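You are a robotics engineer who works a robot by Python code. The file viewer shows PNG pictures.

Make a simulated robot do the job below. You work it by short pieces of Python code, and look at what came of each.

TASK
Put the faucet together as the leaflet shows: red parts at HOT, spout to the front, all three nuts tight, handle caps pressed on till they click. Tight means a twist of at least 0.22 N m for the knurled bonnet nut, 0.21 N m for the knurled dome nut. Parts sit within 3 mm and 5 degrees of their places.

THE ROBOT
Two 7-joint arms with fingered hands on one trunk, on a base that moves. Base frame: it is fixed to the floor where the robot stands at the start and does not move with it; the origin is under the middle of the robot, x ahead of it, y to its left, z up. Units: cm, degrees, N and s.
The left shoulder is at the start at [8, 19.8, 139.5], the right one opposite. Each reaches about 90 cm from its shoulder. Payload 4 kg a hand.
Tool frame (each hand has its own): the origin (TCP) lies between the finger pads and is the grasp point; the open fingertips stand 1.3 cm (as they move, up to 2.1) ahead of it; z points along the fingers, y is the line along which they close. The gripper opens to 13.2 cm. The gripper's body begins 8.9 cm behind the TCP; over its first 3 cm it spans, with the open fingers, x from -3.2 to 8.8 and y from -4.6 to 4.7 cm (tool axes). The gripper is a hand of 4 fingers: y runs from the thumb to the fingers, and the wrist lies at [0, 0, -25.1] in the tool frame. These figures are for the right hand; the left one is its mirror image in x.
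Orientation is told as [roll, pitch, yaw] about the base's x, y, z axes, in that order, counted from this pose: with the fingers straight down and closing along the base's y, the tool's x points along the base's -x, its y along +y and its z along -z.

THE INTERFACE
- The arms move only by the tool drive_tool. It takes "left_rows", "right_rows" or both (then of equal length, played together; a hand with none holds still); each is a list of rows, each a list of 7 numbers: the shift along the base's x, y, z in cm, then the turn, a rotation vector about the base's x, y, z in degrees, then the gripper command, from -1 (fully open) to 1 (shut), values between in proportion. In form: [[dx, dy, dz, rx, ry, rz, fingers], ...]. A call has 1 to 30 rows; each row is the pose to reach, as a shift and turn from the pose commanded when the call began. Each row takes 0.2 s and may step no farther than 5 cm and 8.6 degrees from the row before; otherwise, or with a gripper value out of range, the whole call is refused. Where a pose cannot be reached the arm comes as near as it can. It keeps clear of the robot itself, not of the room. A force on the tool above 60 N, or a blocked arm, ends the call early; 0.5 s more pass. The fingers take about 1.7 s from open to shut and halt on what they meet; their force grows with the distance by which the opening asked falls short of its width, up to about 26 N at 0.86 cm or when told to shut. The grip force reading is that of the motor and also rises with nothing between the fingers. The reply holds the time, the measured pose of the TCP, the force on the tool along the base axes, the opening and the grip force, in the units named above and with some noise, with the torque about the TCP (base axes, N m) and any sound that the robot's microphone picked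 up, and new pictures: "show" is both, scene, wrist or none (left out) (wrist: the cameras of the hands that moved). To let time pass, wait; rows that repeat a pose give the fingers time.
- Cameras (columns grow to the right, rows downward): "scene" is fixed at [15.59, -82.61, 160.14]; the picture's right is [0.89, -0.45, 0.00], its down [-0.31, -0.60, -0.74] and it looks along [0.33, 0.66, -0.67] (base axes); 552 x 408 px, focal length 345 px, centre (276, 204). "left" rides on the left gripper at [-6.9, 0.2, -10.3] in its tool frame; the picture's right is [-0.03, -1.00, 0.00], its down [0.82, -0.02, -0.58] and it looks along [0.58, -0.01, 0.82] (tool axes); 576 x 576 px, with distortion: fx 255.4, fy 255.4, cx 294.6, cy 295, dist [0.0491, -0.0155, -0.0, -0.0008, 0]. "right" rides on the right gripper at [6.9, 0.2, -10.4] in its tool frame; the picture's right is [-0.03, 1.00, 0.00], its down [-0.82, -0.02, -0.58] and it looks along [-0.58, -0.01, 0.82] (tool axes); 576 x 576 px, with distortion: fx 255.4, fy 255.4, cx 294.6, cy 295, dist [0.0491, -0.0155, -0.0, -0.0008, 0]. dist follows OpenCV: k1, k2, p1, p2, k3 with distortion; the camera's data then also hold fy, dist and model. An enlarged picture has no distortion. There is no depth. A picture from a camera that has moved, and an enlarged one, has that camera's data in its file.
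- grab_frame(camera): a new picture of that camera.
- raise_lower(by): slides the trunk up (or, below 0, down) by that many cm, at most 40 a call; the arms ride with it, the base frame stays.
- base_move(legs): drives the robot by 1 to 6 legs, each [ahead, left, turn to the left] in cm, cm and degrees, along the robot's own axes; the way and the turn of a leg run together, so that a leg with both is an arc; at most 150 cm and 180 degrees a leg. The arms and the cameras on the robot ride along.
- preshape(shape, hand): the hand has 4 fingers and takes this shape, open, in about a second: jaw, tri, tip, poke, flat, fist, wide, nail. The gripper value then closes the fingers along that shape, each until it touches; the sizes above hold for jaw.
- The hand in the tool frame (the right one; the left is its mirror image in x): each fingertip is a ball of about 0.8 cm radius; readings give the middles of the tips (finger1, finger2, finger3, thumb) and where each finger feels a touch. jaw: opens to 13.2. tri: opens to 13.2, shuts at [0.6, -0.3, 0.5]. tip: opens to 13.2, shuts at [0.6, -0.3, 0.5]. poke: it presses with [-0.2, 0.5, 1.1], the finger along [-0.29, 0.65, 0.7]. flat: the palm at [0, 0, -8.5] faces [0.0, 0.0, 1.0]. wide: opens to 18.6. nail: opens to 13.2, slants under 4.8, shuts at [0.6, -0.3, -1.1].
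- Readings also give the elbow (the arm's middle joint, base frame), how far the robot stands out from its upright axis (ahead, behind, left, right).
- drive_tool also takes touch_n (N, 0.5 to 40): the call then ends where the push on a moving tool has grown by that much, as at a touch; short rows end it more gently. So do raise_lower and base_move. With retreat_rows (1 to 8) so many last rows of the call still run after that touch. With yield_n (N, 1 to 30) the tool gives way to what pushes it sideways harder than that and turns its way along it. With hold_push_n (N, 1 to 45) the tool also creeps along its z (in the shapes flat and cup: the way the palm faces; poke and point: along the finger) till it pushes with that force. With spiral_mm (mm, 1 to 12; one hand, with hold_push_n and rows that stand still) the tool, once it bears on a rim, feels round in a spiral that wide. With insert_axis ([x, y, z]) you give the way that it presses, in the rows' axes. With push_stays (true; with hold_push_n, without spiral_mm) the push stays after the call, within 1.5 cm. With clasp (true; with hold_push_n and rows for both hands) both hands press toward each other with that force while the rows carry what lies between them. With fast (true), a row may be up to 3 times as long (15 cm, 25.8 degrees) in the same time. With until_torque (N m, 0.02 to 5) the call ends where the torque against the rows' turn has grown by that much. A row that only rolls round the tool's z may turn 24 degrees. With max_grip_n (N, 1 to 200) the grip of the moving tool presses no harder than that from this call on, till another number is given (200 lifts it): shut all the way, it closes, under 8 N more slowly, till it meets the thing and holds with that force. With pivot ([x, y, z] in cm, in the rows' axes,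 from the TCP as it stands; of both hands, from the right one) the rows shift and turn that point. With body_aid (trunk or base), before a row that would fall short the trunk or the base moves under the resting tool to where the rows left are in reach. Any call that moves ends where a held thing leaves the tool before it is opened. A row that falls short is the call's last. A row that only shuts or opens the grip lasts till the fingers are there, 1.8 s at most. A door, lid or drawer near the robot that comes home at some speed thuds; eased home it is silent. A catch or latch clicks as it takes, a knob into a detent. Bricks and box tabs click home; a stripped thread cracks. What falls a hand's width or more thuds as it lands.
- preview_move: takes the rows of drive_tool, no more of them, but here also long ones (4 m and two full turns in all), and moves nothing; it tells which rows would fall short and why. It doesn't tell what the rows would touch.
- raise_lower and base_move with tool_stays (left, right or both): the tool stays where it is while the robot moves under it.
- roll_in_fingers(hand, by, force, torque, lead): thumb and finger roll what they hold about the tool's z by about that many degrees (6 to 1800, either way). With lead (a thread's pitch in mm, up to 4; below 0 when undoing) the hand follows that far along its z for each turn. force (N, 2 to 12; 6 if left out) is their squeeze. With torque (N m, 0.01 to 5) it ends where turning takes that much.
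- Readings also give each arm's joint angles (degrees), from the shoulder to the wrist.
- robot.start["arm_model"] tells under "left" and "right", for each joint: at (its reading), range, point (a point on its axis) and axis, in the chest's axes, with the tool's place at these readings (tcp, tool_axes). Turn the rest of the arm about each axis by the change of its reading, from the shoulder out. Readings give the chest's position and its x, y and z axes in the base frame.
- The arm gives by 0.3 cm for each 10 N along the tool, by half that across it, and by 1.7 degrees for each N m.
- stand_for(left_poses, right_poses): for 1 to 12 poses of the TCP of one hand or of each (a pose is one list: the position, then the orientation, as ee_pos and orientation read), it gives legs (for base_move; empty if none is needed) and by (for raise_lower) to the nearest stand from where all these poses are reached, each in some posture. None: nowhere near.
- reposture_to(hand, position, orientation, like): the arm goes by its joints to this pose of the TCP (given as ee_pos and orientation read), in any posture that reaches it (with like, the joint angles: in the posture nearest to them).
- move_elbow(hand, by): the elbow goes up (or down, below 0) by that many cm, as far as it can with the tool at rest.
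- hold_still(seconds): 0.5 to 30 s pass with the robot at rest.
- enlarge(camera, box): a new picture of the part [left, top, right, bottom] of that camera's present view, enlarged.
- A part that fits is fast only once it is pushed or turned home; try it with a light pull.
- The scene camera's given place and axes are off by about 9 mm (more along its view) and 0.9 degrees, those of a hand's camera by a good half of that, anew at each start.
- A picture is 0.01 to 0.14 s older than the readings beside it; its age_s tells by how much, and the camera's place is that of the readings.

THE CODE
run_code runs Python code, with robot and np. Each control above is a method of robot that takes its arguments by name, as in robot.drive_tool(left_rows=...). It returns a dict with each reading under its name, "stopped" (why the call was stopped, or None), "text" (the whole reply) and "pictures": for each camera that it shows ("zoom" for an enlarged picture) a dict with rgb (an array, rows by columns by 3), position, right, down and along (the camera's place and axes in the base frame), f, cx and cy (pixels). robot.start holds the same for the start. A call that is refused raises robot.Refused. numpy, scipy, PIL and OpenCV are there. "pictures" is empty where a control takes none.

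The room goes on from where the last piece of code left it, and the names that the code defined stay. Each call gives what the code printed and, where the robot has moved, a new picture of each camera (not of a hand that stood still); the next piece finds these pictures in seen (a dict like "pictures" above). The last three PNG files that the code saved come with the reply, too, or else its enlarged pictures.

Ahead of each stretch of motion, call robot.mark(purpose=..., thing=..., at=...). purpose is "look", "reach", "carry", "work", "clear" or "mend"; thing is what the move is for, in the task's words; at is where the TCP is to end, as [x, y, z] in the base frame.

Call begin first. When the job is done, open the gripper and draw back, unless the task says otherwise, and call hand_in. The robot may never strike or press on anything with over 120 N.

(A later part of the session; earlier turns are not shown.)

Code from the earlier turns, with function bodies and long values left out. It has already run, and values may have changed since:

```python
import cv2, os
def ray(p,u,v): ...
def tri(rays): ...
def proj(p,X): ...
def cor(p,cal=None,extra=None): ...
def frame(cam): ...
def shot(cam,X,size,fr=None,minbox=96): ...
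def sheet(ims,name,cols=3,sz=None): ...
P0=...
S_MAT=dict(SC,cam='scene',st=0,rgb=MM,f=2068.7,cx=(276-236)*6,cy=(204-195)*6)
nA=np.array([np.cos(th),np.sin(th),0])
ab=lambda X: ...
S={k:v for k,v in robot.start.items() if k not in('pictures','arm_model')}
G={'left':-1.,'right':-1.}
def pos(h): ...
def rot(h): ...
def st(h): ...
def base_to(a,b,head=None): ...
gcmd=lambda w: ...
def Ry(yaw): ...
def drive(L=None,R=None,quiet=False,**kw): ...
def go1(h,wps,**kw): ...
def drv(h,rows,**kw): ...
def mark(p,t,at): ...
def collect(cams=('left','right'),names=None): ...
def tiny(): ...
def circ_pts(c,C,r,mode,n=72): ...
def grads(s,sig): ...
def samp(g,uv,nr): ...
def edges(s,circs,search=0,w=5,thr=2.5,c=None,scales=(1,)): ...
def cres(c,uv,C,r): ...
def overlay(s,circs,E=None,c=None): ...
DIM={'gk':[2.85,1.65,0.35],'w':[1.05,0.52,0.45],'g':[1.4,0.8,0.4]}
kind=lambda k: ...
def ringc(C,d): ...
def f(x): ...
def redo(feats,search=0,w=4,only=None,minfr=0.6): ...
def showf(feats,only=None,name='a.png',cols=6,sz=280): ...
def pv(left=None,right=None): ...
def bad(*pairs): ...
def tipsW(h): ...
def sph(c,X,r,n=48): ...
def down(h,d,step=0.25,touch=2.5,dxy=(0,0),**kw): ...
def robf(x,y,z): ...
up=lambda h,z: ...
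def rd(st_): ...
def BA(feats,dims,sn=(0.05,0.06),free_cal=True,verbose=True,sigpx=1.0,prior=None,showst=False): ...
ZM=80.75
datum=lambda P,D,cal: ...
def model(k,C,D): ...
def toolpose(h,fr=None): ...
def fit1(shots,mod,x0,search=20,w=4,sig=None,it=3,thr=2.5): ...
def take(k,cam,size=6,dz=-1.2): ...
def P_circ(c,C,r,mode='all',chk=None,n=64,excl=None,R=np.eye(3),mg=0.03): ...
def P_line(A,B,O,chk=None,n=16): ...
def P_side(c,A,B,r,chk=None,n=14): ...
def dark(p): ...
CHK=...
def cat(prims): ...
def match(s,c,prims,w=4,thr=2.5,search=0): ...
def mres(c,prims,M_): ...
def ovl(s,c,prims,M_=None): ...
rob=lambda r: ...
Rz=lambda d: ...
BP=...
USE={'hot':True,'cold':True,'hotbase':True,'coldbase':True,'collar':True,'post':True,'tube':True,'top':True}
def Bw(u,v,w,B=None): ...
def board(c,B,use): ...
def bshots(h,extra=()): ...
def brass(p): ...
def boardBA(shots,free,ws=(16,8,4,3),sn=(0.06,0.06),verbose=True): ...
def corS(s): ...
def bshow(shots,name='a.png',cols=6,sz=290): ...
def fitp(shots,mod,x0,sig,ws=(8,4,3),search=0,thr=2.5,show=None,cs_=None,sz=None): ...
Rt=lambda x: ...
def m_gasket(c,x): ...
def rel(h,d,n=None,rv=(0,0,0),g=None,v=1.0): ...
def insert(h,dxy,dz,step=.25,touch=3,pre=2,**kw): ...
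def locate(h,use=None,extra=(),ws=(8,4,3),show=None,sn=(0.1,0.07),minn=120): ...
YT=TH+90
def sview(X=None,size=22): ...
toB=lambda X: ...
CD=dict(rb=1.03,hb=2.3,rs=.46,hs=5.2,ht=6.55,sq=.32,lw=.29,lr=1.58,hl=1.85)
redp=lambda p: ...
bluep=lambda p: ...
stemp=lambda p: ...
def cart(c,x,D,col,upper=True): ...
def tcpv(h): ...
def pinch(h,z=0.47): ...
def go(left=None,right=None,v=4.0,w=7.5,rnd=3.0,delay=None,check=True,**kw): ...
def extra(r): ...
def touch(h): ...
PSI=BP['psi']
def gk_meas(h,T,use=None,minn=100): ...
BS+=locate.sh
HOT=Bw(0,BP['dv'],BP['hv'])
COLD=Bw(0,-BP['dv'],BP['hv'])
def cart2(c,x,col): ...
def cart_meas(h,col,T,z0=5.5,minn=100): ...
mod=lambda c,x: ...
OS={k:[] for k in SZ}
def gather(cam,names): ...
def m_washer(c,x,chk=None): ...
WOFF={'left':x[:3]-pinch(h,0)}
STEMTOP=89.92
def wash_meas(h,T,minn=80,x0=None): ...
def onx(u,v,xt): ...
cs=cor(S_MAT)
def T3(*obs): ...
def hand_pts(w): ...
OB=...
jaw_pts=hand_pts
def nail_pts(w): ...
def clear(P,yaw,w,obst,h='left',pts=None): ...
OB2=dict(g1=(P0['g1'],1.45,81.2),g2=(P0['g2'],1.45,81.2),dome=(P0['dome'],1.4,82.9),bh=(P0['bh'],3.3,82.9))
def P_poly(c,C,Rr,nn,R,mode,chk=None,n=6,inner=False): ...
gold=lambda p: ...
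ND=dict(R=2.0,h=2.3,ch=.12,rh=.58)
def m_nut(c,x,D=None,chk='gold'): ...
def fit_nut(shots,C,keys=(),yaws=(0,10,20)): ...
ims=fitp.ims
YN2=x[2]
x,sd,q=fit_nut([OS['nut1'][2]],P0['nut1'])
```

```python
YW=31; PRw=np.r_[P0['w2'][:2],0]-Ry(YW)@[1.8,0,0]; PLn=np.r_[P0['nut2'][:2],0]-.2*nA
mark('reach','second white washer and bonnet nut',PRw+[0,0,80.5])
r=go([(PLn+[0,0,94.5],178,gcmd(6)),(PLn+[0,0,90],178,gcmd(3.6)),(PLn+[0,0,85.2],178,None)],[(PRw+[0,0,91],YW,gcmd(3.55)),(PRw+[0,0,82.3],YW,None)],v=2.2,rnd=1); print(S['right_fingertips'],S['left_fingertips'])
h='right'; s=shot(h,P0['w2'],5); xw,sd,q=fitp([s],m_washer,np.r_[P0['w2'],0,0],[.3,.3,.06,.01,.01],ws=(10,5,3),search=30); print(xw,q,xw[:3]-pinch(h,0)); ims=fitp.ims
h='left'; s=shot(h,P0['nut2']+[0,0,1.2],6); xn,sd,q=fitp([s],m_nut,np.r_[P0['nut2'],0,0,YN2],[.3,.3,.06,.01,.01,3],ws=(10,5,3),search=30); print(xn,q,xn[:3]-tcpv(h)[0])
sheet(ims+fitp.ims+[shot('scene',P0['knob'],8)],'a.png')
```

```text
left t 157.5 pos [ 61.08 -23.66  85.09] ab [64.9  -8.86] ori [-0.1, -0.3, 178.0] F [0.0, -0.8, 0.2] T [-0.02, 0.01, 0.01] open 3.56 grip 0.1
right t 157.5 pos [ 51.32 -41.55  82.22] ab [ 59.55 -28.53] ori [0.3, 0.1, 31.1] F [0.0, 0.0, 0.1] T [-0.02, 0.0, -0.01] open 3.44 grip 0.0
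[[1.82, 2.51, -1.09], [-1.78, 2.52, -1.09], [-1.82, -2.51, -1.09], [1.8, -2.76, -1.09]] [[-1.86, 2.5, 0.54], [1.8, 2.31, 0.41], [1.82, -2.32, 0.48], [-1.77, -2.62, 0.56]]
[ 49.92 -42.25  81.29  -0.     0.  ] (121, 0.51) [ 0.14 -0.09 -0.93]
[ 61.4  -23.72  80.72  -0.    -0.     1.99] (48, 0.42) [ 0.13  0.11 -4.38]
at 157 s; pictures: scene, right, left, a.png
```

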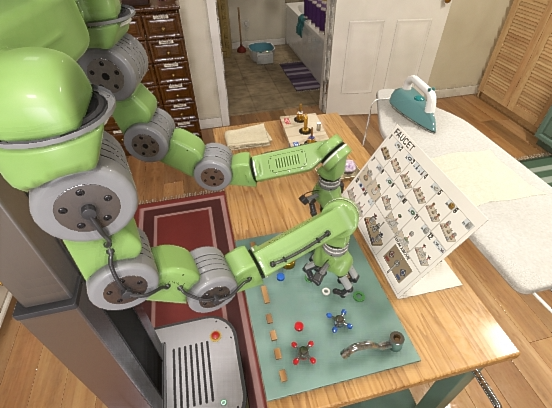

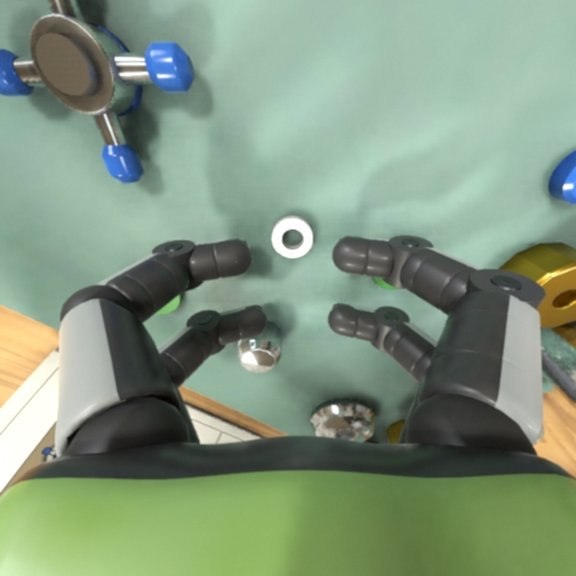

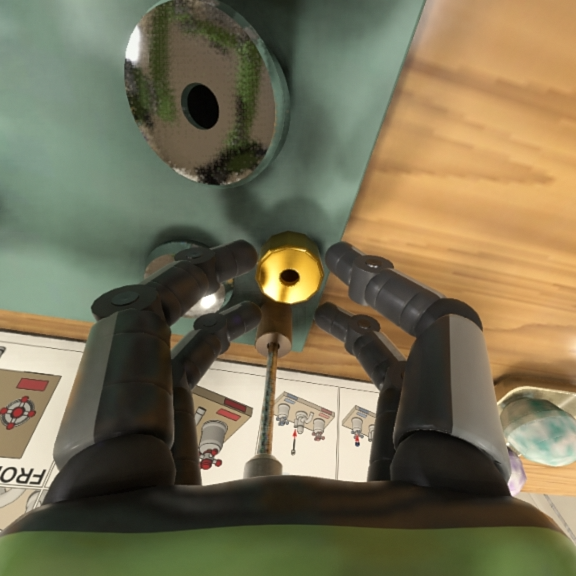

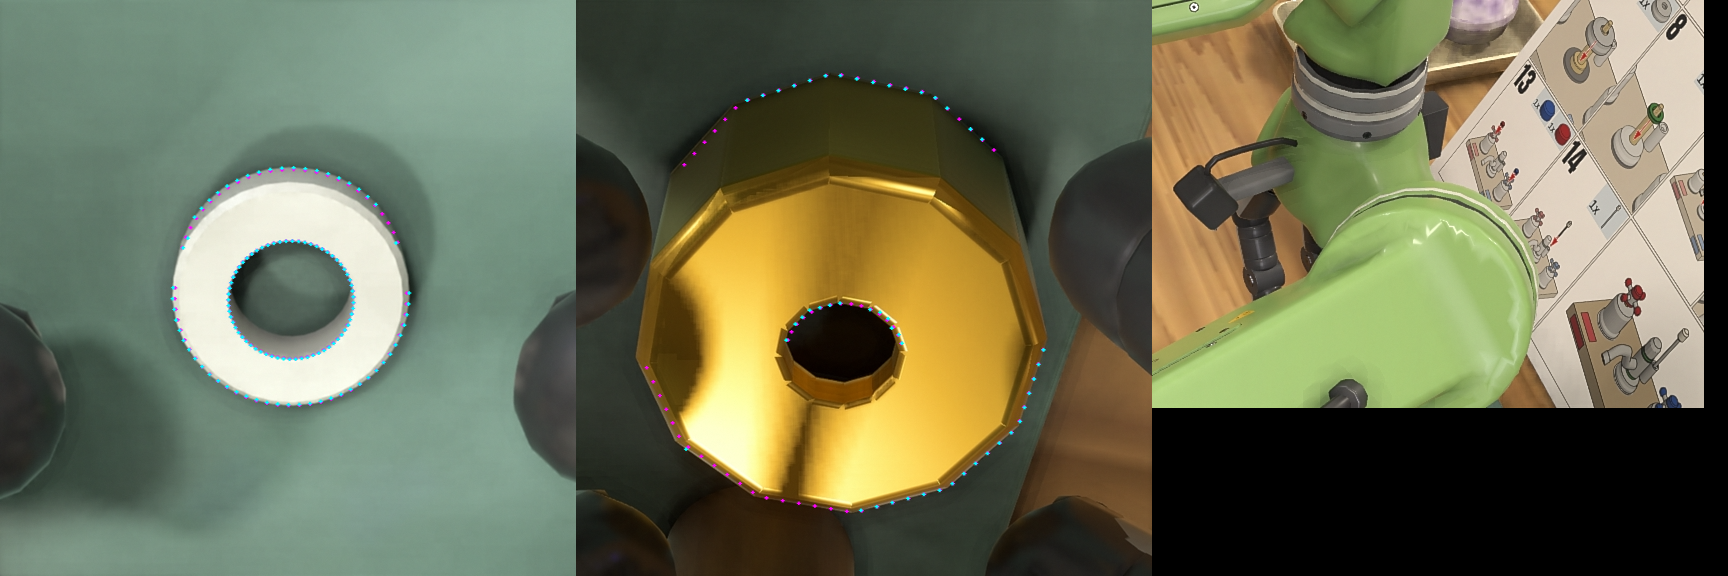

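```python
def nail_pick(h,d,depth):
    r=insert(h,d,depth,step=.3,touch=2.5,pre=1); touch(h); assert r['stopped']
    r=drv(h,[[0,0,0,0,0,0,1]]*3,hold_push_n=3,max_grip_n=5); touch(h)
    r=drv(h,[[0,0,z,0,0,0,1] for z in(.4,1.0,1.8,2.6)]); touch(h); print(S[h+'_fingertips'])
h='right'; nail_pick(h,(xw[:3]-pinch(h,0))[:2]*.8,2.2)
s=shot(h,pinch(h,-.7),5); x,sd,q=fitp([s],m_washer,np.r_[pinch(h,-.65),0,0],[.3,.3,.1,5,5],ws=(10,5,3),search=30); print(x,sd,q,x[:3]-pinch(h,0)); ims=fitp.ims
WOFF['right']=rot(h).T@(x[:3]-pinch(h,0))
h='left'
r=insert(h,(.06,.1),2.1,step=.4,touch=3,pre=1); touch(h)
s=shot(h,P0['nut2']+[0,0,1.2],6.5); xn,sd,q=fitp([s],m_nut,xn,[.3,.3,.06,.01,.01,3],ws=(10,5,3),search=30); print(xn,q,xn[:3]-tcpv(h)[0])
sheet(ims+fitp.ims,'a.png',2,450)
```

```text
STOPPED: stopped in row 9 (right hand): the force on the tool changed by as much as was asked; the commanded pose now lies on the row's line, as far along as the tool got
right t 159.8 pos [ 51.42 -41.42  80.56] ab [ 59.62 -28.38] ori [0.2, 0.1, 31.1] F [-0.6, -0.2, 1.3] T [0.0, -0.02, -0.02] open 3.51 grip 0.0
right touch [[1.68, 2.1, -0.2], None, [-1.91, -2.07, -0.28], None]
right t 161.9 pos [ 51.47 -41.36  80.57] ab [ 59.65 -28.31] ori [0.2, 0.1, 31.1] F [-0.4, 0.3, 3.8] T [-0.01, 0.07, -0.01] open 0.81 grip 5.3
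right touch [[1.97, 0.91, -0.74], None, None, [1.69, -1.17, -0.72]]
right t 163.7 pos [ 51.55 -41.51  82.96] ab [ 59.77 -28.43] ori [0.3, 0.1, 31.1] F [-0.1, 0.5, -0.1] T [0.01, 0.01, -0.01] open 0.7 grip 5.1
right touch [[1.89, 0.79, -0.38], None, None, [1.88, -1.09, -0.37]]
[[1.83, 1.37, -1.04], [-1.8, 0.62, -1.17], [-1.85, -0.52, -1.1], [1.79, -1.59, -1.05]]
[ 49.8  -42.32  83.55   1.25   3.15] [0.01 0.01 0.03 0.81 0.69] (106, 0.28) [ 0.   -0.14  0.62]
left t 165.5 pos [ 61.08 -23.63  82.99] ab [64.89 -8.83] ori [-0.1, -0.4, 178.0] F [0.3, -0.5, -0.4] T [-0.01, -0.04, -0.02] open 3.52 grip 0.0
left touch None
[ 61.32 -23.61  80.65  -0.    -0.     1.75] (43, 0.86) [-0.03 -0.02 -2.21]
at 165 s; pictures: scene, right, left, a.png
```

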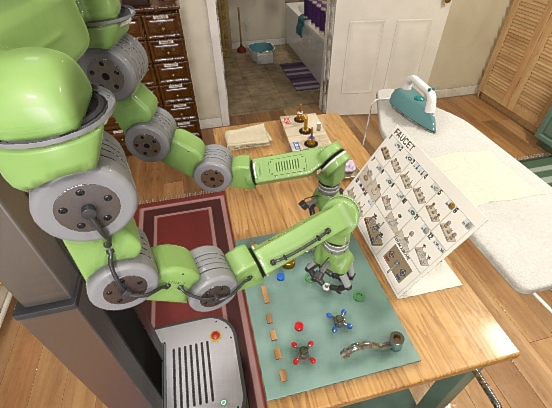

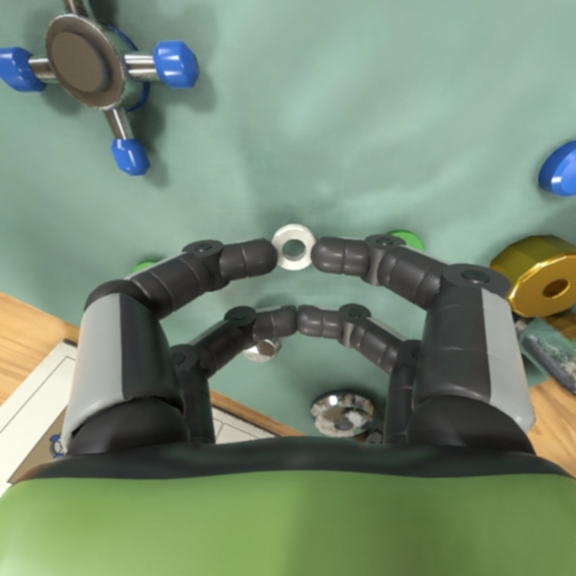

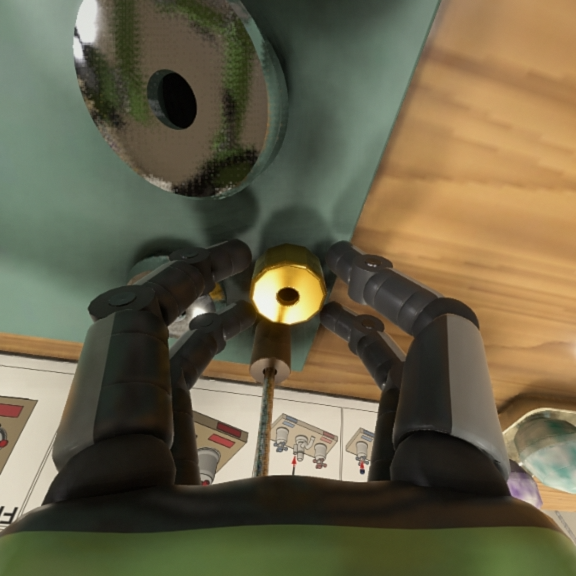

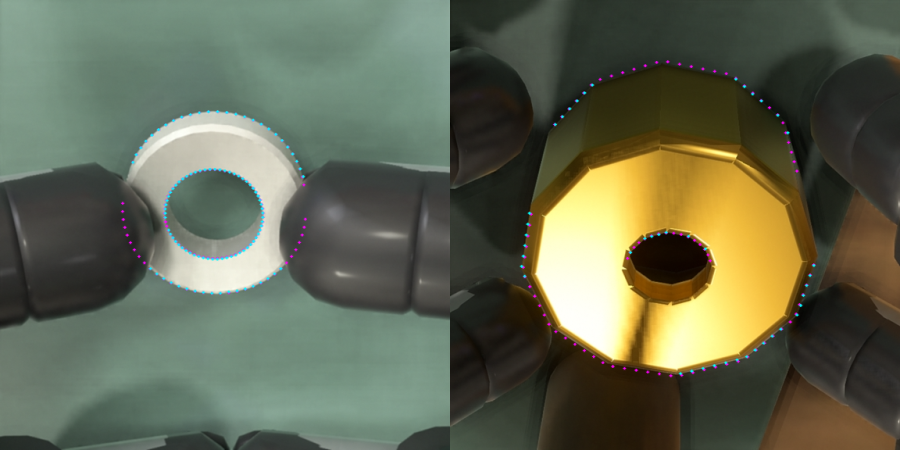

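```python
h='left'
r=drive(L=[[0,0,0,0,0,0,gcmd(.5)]]*2,max_grip_n=12); touch(h); print(S['left_fingertips'])
assert all(t is not None for t in S['left_touch'])
mark('carry','bonnet nut and white washer',robf(50,12,96))
r=go([(up('left',89)-.6*nA,None,None),(up('left',94)-1.5*nA,None,None),(robf(50,12,96.5),200,None)],[(up('right',92),None,None),(robf(50,-12,96),PSI+90,None)],v=2.8,rnd=1.5); touch('left'); touch('right'); print(S['left_joint angles'])
s=shot(h,tcpv(h)[0]-[0,0,1],6.5); xn,sd,q=fitp([s],m_nut,np.r_[tcpv(h)[0]-[0,0,2.21],0,0,24],[.3,.3,.06,3,3,3],ws=(10,5,3),search=20); print(xn,sd,q,rot(h).T@(xn[:3]-tcpv(h)[0])); ims=fitp.ims
r=base_to(11.8,47); touch('left'); touch('right')
sheet(ims+[shot('scene',P0['knob']-[0,0,5],14)],'a.png')
```

```text
left t 166.6 pos [ 61.09 -23.63  82.97] ab [64.9  -8.83] ori [-0.1, -0.3, 178.0] F [-0.1, 0.2, 0.6] T [0.0, 0.0, -0.01] open 2.36 grip 8.3
left touch [[-1.45, 1.32, 0.43], [1.43, 1.43, 0.4], [1.53, -1.41, 0.42], [-1.42, -1.33, 0.42]]
[[-1.85, 1.77, 0.43], [1.82, 1.89, 0.46], [1.84, -1.79, 0.43], [-1.81, -1.54, 0.39]]
left t 169.3 pos [ 56.68 -20.13  96.53] ab [59.8  -6.45] ori [0.2, 0.0, -160.3] F [-0.3, -0.3, -1.0] T [0.0, 0.04, 0.03] open 2.27 grip 11.9
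right t 169.3 pos [ 51.05 -43.26  95.88] ab [ 59.69 -30.25] ori [-0.2, -0.3, 72.8] F [0.0, 0.0, 0.8] T [0.01, 0.01, 0.06] open 0.67 grip 5.2
left touch [[-1.58, 1.18, 0.38], [1.33, 1.34, 0.4], [1.52, -1.45, 0.37], [-1.46, -1.17, 0.34]]
right touch [[1.84, 0.9, -0.43], None, None, [1.9, -1.09, -0.42]]
[-10.5, -8.5, 64.8, 62.3, 105.2, 164.6, 58.7]
[ 56.78 -19.97  94.38   0.22  -1.74  23.7 ] [0.02 0.02 0.03 0.68 0.53 1.19] (34, 0.48) [ 0.01 -0.05  2.25]
base [12.22 45.58] -13.1 chest [22.51, 41.46, 133.39]
left touch [[-1.55, 1.19, 0.45], [1.35, 1.45, 0.36], [1.47, -1.41, 0.37], [-1.49, -1.31, 0.41]]
right touch [[1.91, 0.84, -0.42], None, None, [1.97, -1.09, -0.44]]
at 174 s; pictures: scene, right, left, a.png
```

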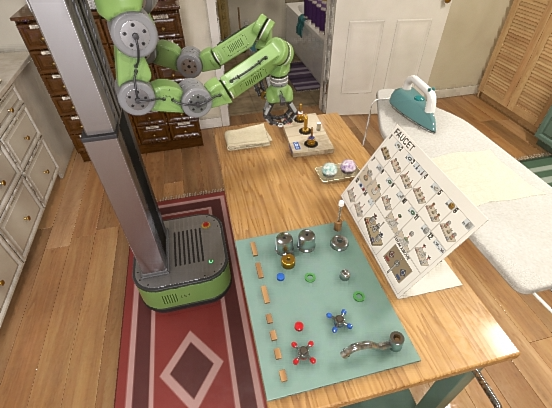

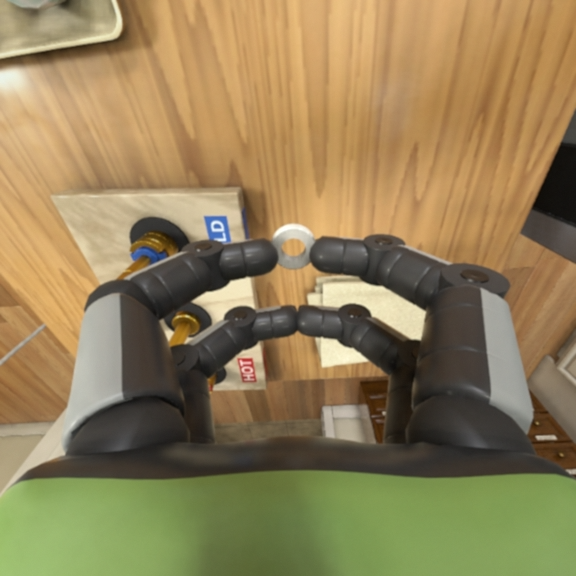

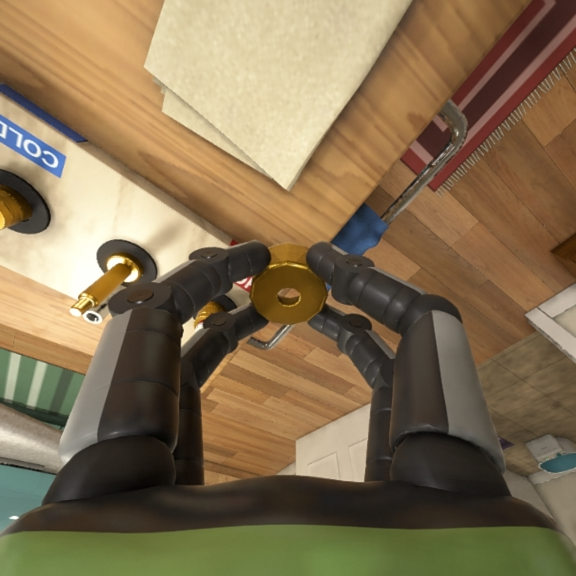

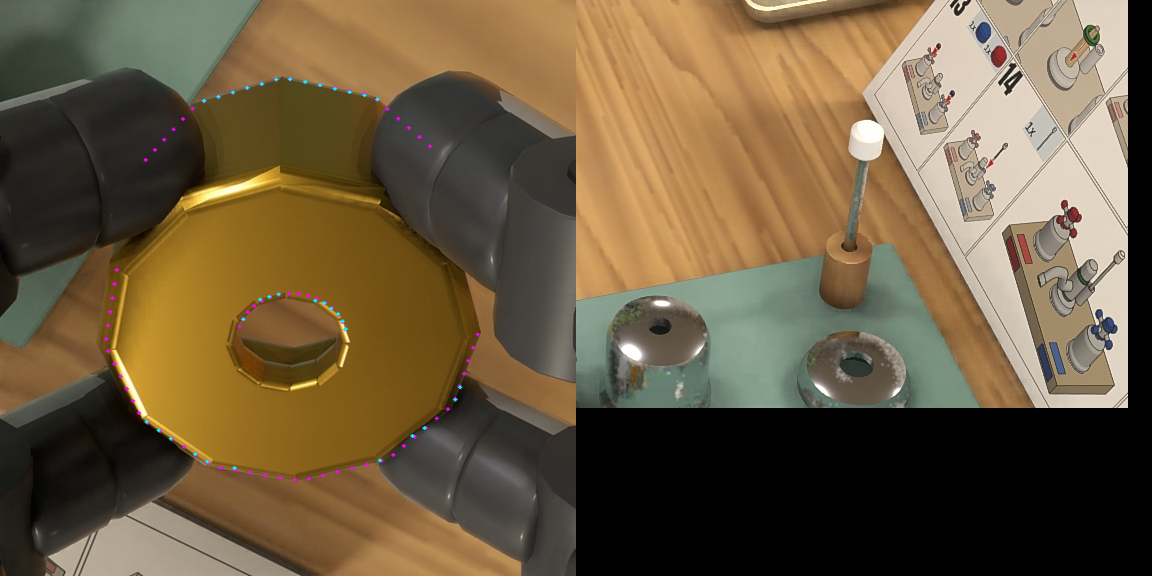

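```python
h='right'; Rw=Ry(PSI+90); WT={'right':WOFF['right'].copy()}; WOFF['right']=Rw@WT['right']; WOFF['right'][2]=.62
P=np.r_[(COLD-Rw@[1.8,0,0]-WOFF['right'])[:2]+[.15,-.1],STEMTOP+.6]
mark('carry','white washer on the COLD stem',np.r_[P[:2],85.6])
r=go(right=[(P+[0,0,2.5],PSI+90,None),(P,None,None)],v=3,rnd=1)
x,b=wash_meas(h,COLD); ims=fitp.ims
s=shot(h,COLD+[0,0,1.5],5); xc,sd,q=fitp([s],lambda c,x:cart(c,np.r_[x[:2],83.5,x[2:]],CD,'B'),np.r_[COLD[:2],0,0,PSI],[.05,.05,.8,.8,3],ws=(8,5,3)); print(xc,sd,q, 'top',np.r_[xc[:2],83.5]+Rt(xc[2:4])[:,2]*6.42-COLD)
sheet(ims+fitp.ims,'a.png',2,450)
```

```text
right t 175.8 pos [82.6  20.33 90.36] ab [75.64 38.92] ori [0.0, 0.2, 72.8] F [0.2, -0.5, 0.9] T [0.01, -0.01, -0.03] open 0.67 grip 4.6
locate right [ 0.02 -0.07  0.07 -0.02 -0.04 -0.04] sd [0.02 0.03 0.02] good 188 of 189 0.17
[82.02 18.57 90.89 -2.83  0.22] [0.   0.01 0.03 0.6  0.76] (99, 0.27) need [-0.01  0.01] bottom z 90.43664091915596
[ 82.04  18.56  -0.28  -0.02 -17.53] [0.02 0.02 0.69 0.61 0.36] (50, 0.68) top [0.03 0.03 4.64]
at 176 s; pictures: scene, right, a.png
```

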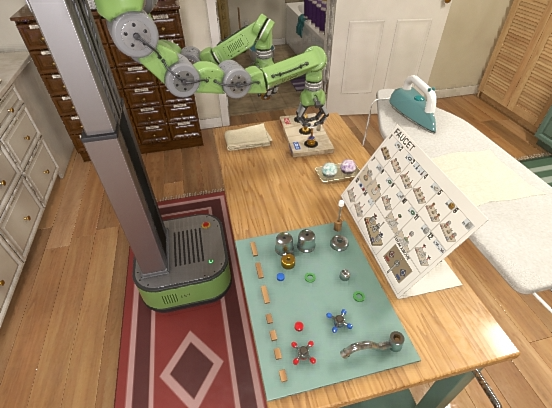

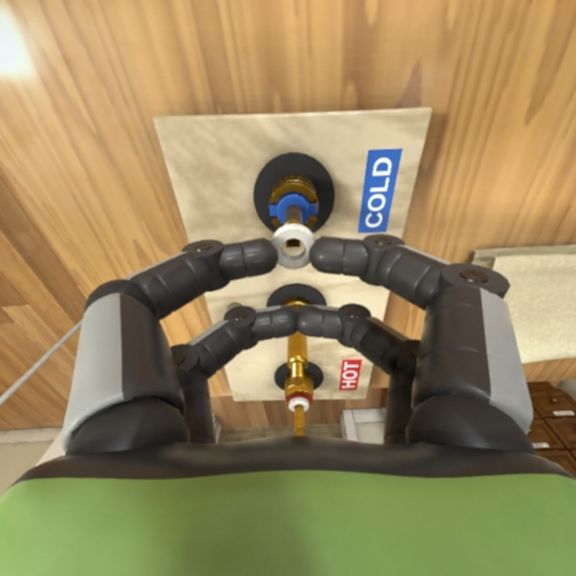

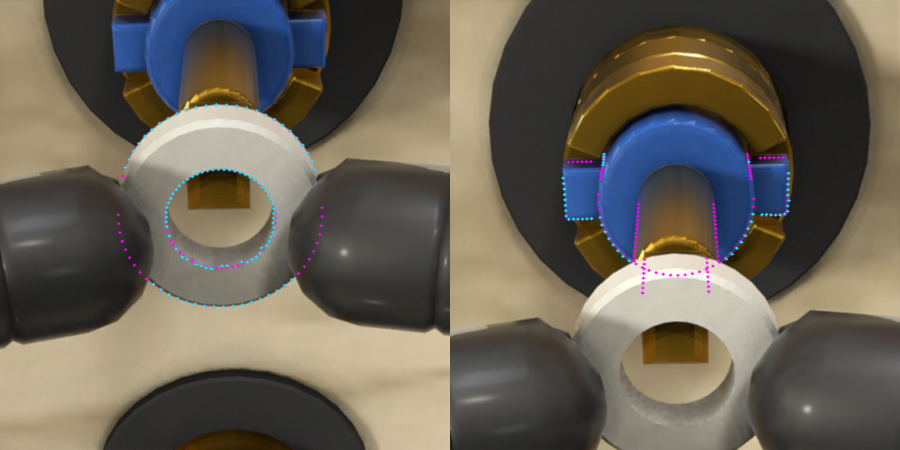

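```python
r=insert(h,(0,.02),b[2]-85.65,step=.3,touch=2.8,pre=1); touch(h)
x,b=wash_meas(h,COLD); sheet(fitp.ims,'a.png',1,450)
```

```text
STOPPED: stopped in row 17 (right hand): the force on the tool changed by as much as was asked; the commanded pose now lies on the row's line, as far along as the tool got
right t 179.9 pos [82.63 20.08 85.9 ] ab [75.73 38.68] ori [-0.1, 0.2, 72.9] F [0.4, 0.5, 0.9] T [-0.02, 0.05, -0.01] open 0.5 grip 5.1
right touch [[1.96, 0.87, -0.26], None, None, [1.89, -0.96, -0.33]]
locate right [-0.02  0.04  0.03 -0.04 -0.05  0.03] sd [0.01 0.01 0.01] good 191 of 206 0.18
[82.07 18.48 86.38 -1.86 -0.13] [0.01 0.01 0.03 0.74 0.91] (80, 0.35) need [-0.07  0.09] bottom z 85.93233494395427
at 180 s; pictures: scene, right, a.png
```

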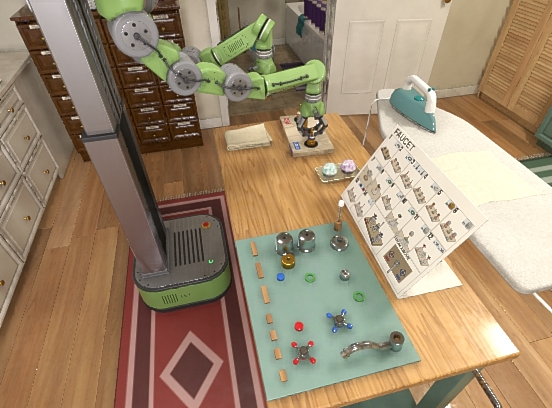

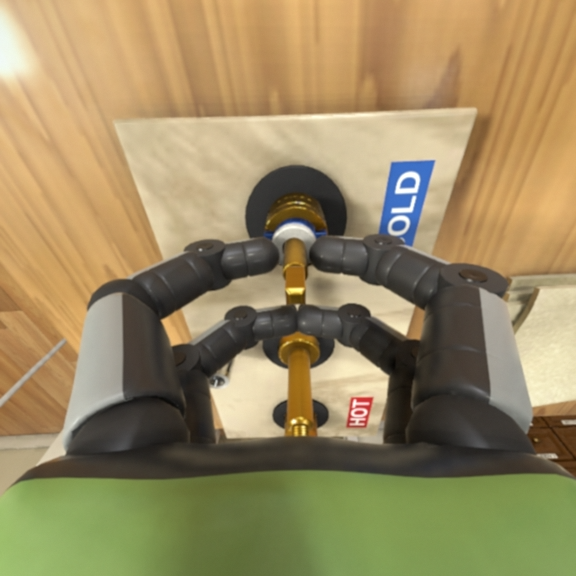

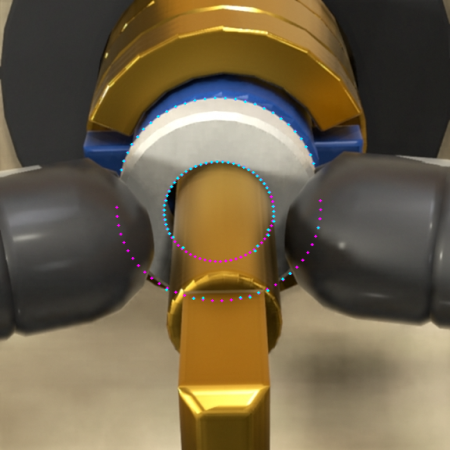

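```python
mark('clear','white washer',robf(46,-24,96))
r=drive(R=[[0,0,0,0,0,0,gcmd(3.6)]]*2,quiet=True)
r=go(right=[(up('right',93),None,None),(robf(46,-24,96),YT+30,None)],rnd=1.5)
v0=shot('right',COLD+[0,0,1],6)
h='left'; P=np.r_[HOT[:2],92.7]
mark('carry','bonnet nut on HOT',np.r_[HOT[:2],87])
r=go(left=[(P+[0,0,2],262,None),(P,None,None)],v=3,rnd=1); print(S['left_joint angles'])
# gasket outlines join the board model
GKB={}
for v in(1,0,-1):
    sh=[s for s in BS if s['cam']=='right' and s['st']==BS[-7]['st']]
sheet([v0,shot(h,HOT+[0,0,3],9)],'a.png')
```

```text
right t 184.6 pos [61.81  7.5  95.86] ab [58.39 21.62] ori [-0.1, -0.4, 106.7] F [0.8, 0.2, 0.3] T [-0.03, -0.01, -0.01] open 3.4 grip 0.1
left t 187.1 pos [87.86 37.92 92.5 ] ab [76.68 57.25] ori [-0.1, 0.0, -98.0] F [-0.2, 0.2, -1.6] T [-0.02, 0.0, -0.03] open 2.25 grip 11.9
[-8.3, 40.7, 13.3, 50.0, 132.3, 131.1, 145.6]
at 187 s; pictures: scene, right, left, a.png
```

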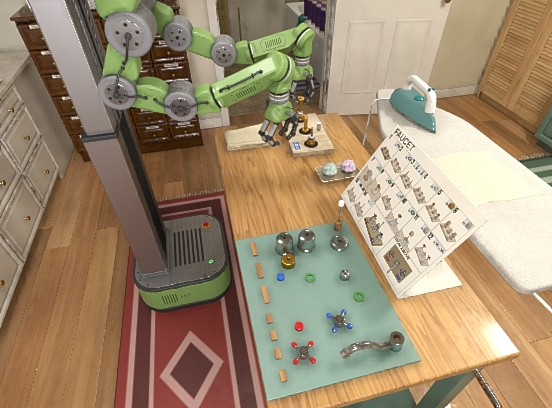

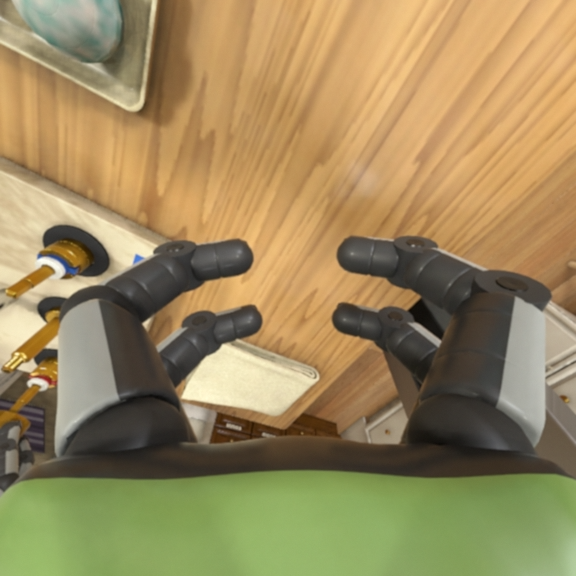

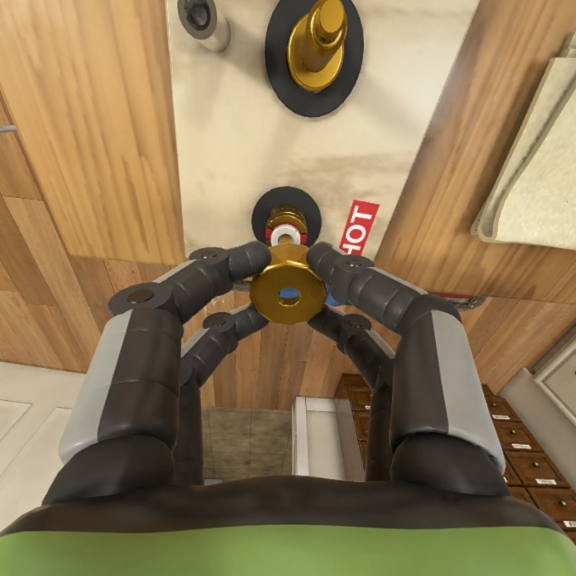

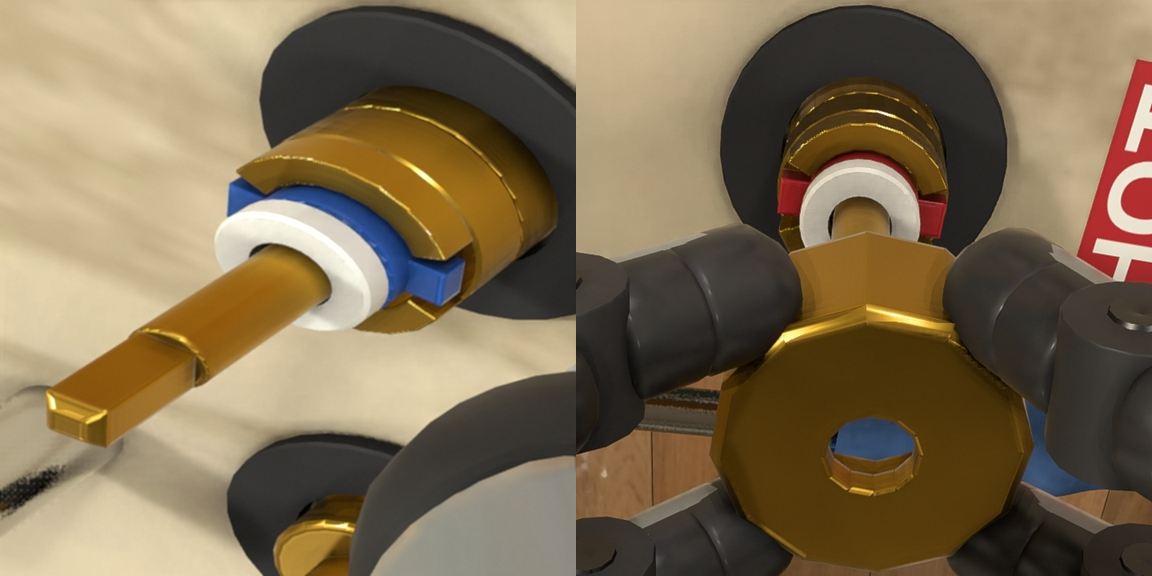

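```python
def gk_out(c,C): return [P_circ(c,C+[0,0,.337],DIM['gk'][0],'far','dark'),P_circ(c,C,DIM['gk'][0],'near','dark')]
for v,sh in((1,BS[-12:-11]),(-1,BS[-11:-10]+locate.sh[1:2]),(0,locate.sh[2:3])):
    x,sd,q=fitp(sh,lambda c,x:gk_out(c,Bw(x[0],v*BP['dv']+x[1],0)),[0,0],[.05,.05],ws=(6,4,3)); GKB[v]=x; print(v,x,sd,q)
board0=board
def board(c,B,use):
    P=board0(c,B,use)
    for v in(1,0,-1):
        if use.get('gk%d'%v,False): P+=gk_out(c,Bw(GKB[v][0],v*B['dv']+GKB[v][1],0,B))
    return P
USE.update({'gk1':True,'gk0':True,'gk-1':True})
def bshots(h,extra=()):
    fr=frame(h); out=[]
    for X,sz in [(Bw(0,10.2,.5),7.5),(Bw(0,-10.2,.5),7.5),(Bw(0,0,2),9),(Bw(5.8,0,3.3),4),(Bw(-5.8,10.2,0),7),(Bw(-5.8,-10.2,0),7)]+list(extra):
        s=shot(h,X,sz,fr)
        if s is not None: s['use_']=dict(USE); out.append(s)
    return out
locate(h,minn=100); bshow(locate.sh,'b.png')
CHK['nd2']=lambda i,o: ~dark(o)&~dark(i)
def nut_meas(h,T,x0,sig=(.2,.2,.04,1.5,1.5,3),show=None):
    s=shot(h,tcpv(h)[0]-[0,0,1],6.5); sh=corS(s)['position']-cor(s)['position']
    x,sd,q=fitp([s],lambda c,x:m_nut(c,x,chk='nd2'),x0+np.r_[sh,0,0,0],sig,ws=(8,5,3),search=10,thr=2)
    top=x[:3]+Rt(x[3:5])[:,2]*2.2
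    print(x,sd,q,'need bottom',T[:2]-x[:2],'top',T[:2]-top[:2],'in tool',rot(h).T@(x[:3]-sh-tcpv(h)[0])); return x
xn=nut_meas(h,HOT,np.r_[tcpv(h)[0]-[0,0,2.23],0,0,262-178+2-60]); sheet(fitp.ims,'a.png')
```

```text
1 [-0.    0.02] [0.01 0.01] (37, 0.4)
-1 [-0.02  0.05] [0.01 0.01] (52, 0.49)
0 [ 0.03 -0.  ] [0.01 0.02] (24, 0.09)
locate left [ 0.11  0.07  0.01 -0.07 -0.05  0.03] sd [0.02 0.02 0.01] good 175 of 206 0.47
[87.81 38.17 90.25 -0.45 -0.48 26.81] [0.03 0.02 0.03 0.36 0.68 1.42] (42, 0.74) need bottom [ 0.16 -0.26] top [ 0.18 -0.27] in tool [-0.03  0.02  2.27]
at 187 s; pictures: b.png, a.png
```

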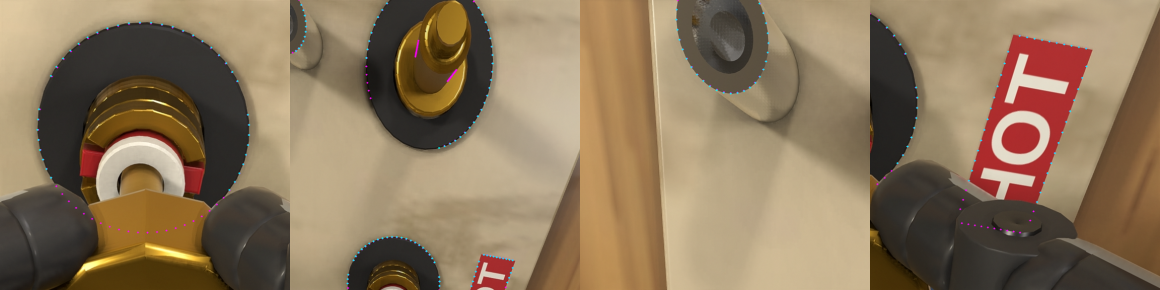

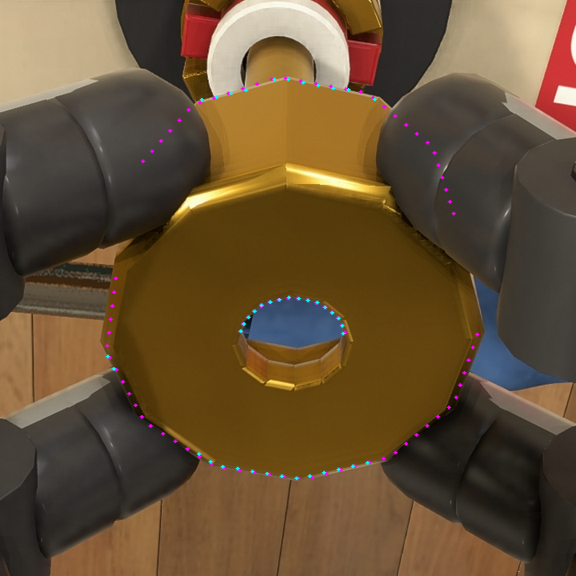

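```python
d=np.r_[HOT[:2]-xn[:2],88.15-xn[2]]
r=drive(L=rel(h,d,4),quiet=True); locate(h,minn=100)
xn=nut_meas(h,HOT,np.r_[tcpv(h)[0]-[0,0,2.26],xn[3:]])
s=shot(h,tcpv(h)[0],3); c=corS(s); im=s['rgb'].copy()
for a_,z_ in((.2,STEMTOP),(.34,STEMTOP-.15)):
    q=proj(c,[np.r_[HOT[:2],z_]+Rz(PSI)@[a_*i,a_*j,0] for i,j in((1,1),(1,-1),(-1,-1),(-1,1))]); cv2.polylines(im,[q.round().astype(np.int32)],True,(255,0,255),1)
sheet(fitp.ims+[im],'a.png',2,480)
```

```text
locate left [ 0.15  0.04 -0.02 -0.03 -0.03  0.03] sd [0.02 0.02 0.02] good 160 of 188 0.39
[88.01 37.9  88.12 -1.08  0.47 24.89] [0.02 0.02 0.02 0.52 0.64 1.36] (46, 1.11) need bottom [-0.05  0.01] top [-0.06 -0.03] in tool [-0.07 -0.06  2.27]
at 188 s; pictures: scene, left, a.png
```

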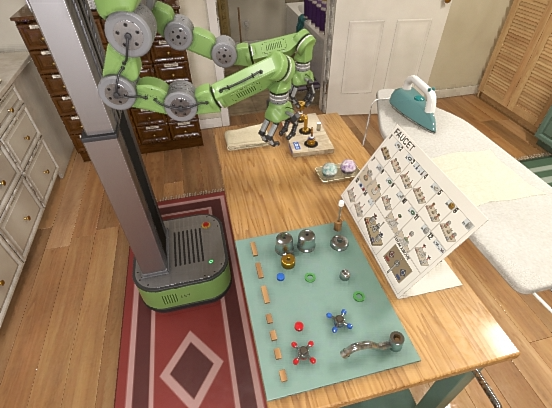

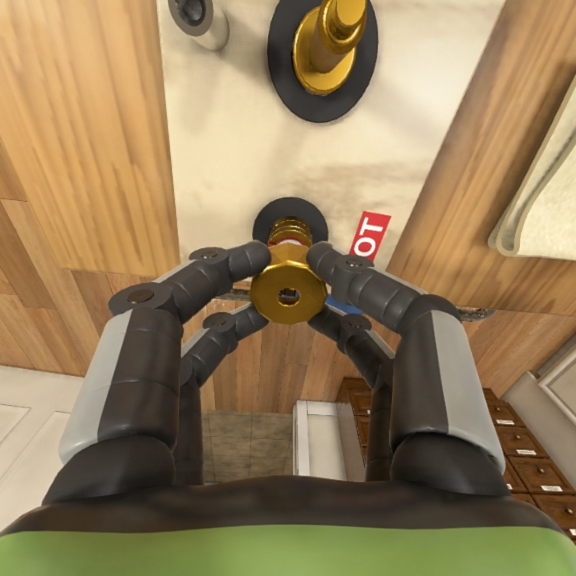

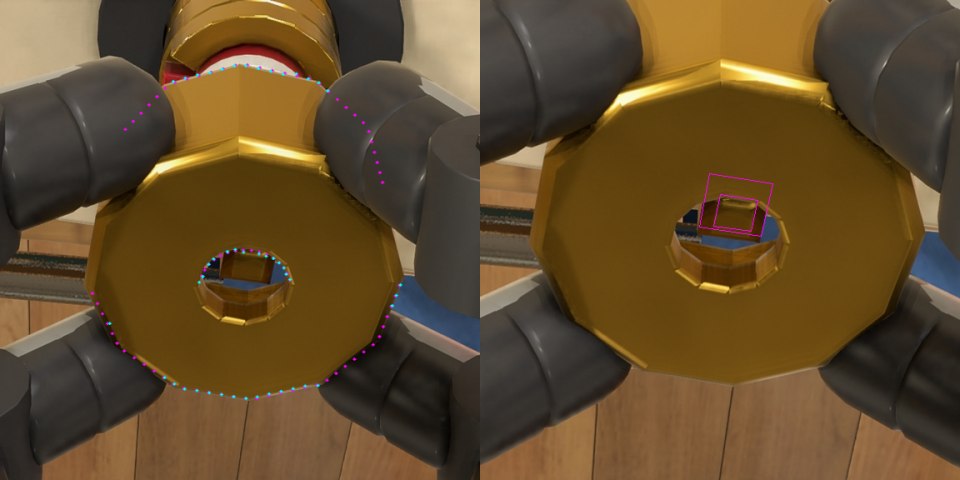

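```python
r=insert(h,(-.05,0),4.4,step=.3,touch=3.5,pre=1); touch(h); locate(h,minn=80)
xn=nut_meas(h,HOT,np.r_[tcpv(h)[0]-[0,0,2.26],0,0,xn[5]])
print(S['left_joint angles']); sheet(fitp.ims+[shot('scene',HOT,8)],'a.png',2,480)
```

```text
STOPPED: stopped in row 15 (left hand): the force on the tool changed by as much as was asked; the commanded pose now lies on the row's line, as far along as the tool got
left t 191.8 pos [88.05 37.86 87.19] ab [76.88 57.23] ori [0.2, 0.0, -98.0] F [0.1, 0.2, -1.0] T [-0.01, 0.01, 0.01] open 2.25 grip 11.9
left touch [[-1.5, 1.24, 0.39], [1.48, 1.34, 0.41], [1.52, -1.38, 0.45], [-1.39, -1.12, 0.39]]
locate left [ 0.09  0.1   0.17 -0.02  0.   -0.05] sd [0.02 0.02 0.02] good 197 of 215 0.31
[88.   37.89 84.86 -0.07 -0.36 24.42] [0.02 0.02 0.03 0.36 0.65 1.17] (38, 0.43) need bottom [-0.03  0.02] top [-0.02  0.02] in tool [-0.07 -0.02  2.25]
[-8.5, 43.7, 5.4, 46.4, 140.7, 117.1, 154.1]
at 192 s; pictures: scene, left, a.png
```

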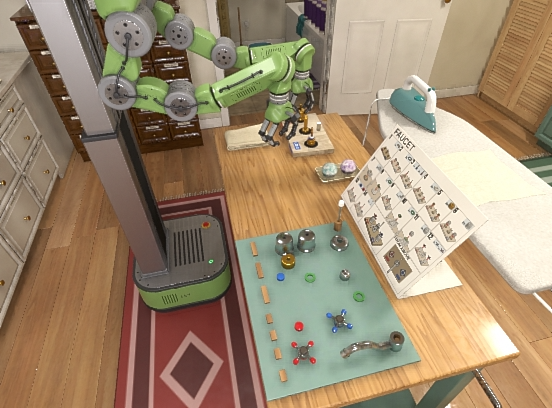

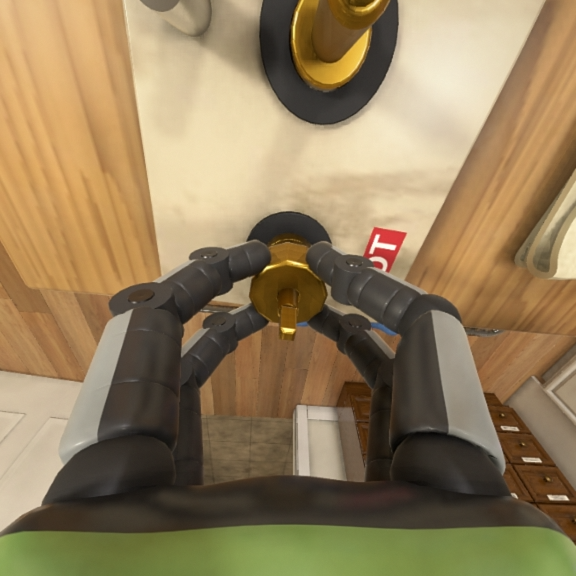

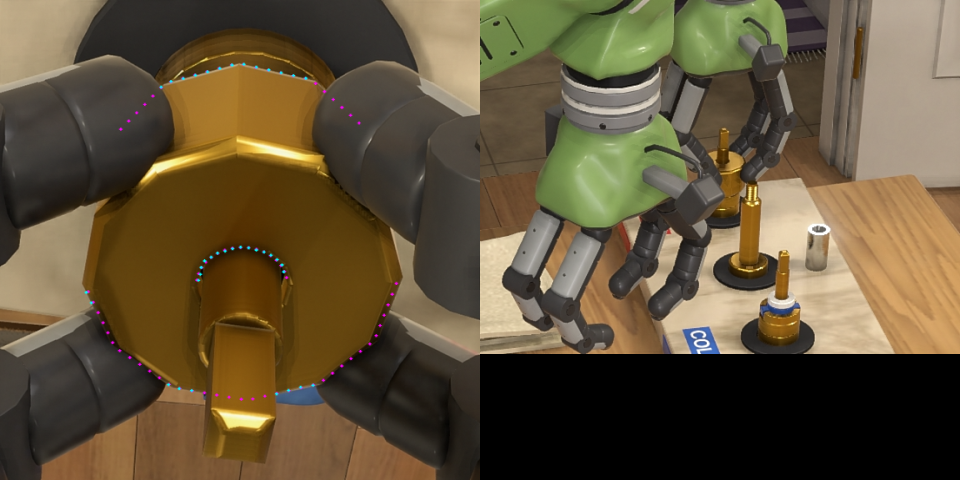

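```python
def twist(h,deg,step=12,**kw):
    n=int(np.ceil(abs(deg)/step)); a=[deg*(i+1)/n for i in range(n)]
    return drv(h,[[0,0,0,0,0,x,G[h]] for x in a],**kw)
mark('work','bonnet nut on HOT',pos(h))
z0=pos(h)[2]; y0=S['left_orientation'][2]
r=twist(h,-312,12,hold_push_n=4,until_torque=0.13,max_grip_n=16); touch(h); print(S['left_joint angles'],'dz',pos(h)[2]-z0)
locate(h,minn=80); xn=nut_meas(h,HOT,np.r_[tcpv(h)[0]-[0,0,2.26],0,0,xn[5]+S['left_orientation'][2]-y0])
sheet(fitp.ims+[shot('scene',HOT,8)],'a.png',2,480)
```

```text
left t 197.5 pos [88.15 37.71 86.87] ab [77.01 57.11] ori [0.3, -0.1, -50.1] F [2.7, 0.4, 2.8] T [-0.01, -0.02, 0.02] open 2.21 grip 16.1
left touch [[-1.48, 1.33, 0.38], [1.55, 1.41, 0.43], [1.48, -1.32, 0.27], [-1.52, -1.24, 0.39]]
[-8.6, 36.8, 30.9, 20.0, 146.3, 105.7, -151.9] dz -0.3199999999999932
locate left [ 0.15  0.05  0.2  -0.07 -0.08 -0.04] sd [0.02 0.02 0.01] good 134 of 152 0.49
[87.96 37.91 84.67 -0.51 -0.38 72.33] [0.02 0.02 0.03 0.58 0.62 1.23] (35, 0.59) need bottom [0. 0.] top [ 0.02 -0.02] in tool [-0.05  0.04  2.24]
at 197 s; pictures: scene, left, a.png
```

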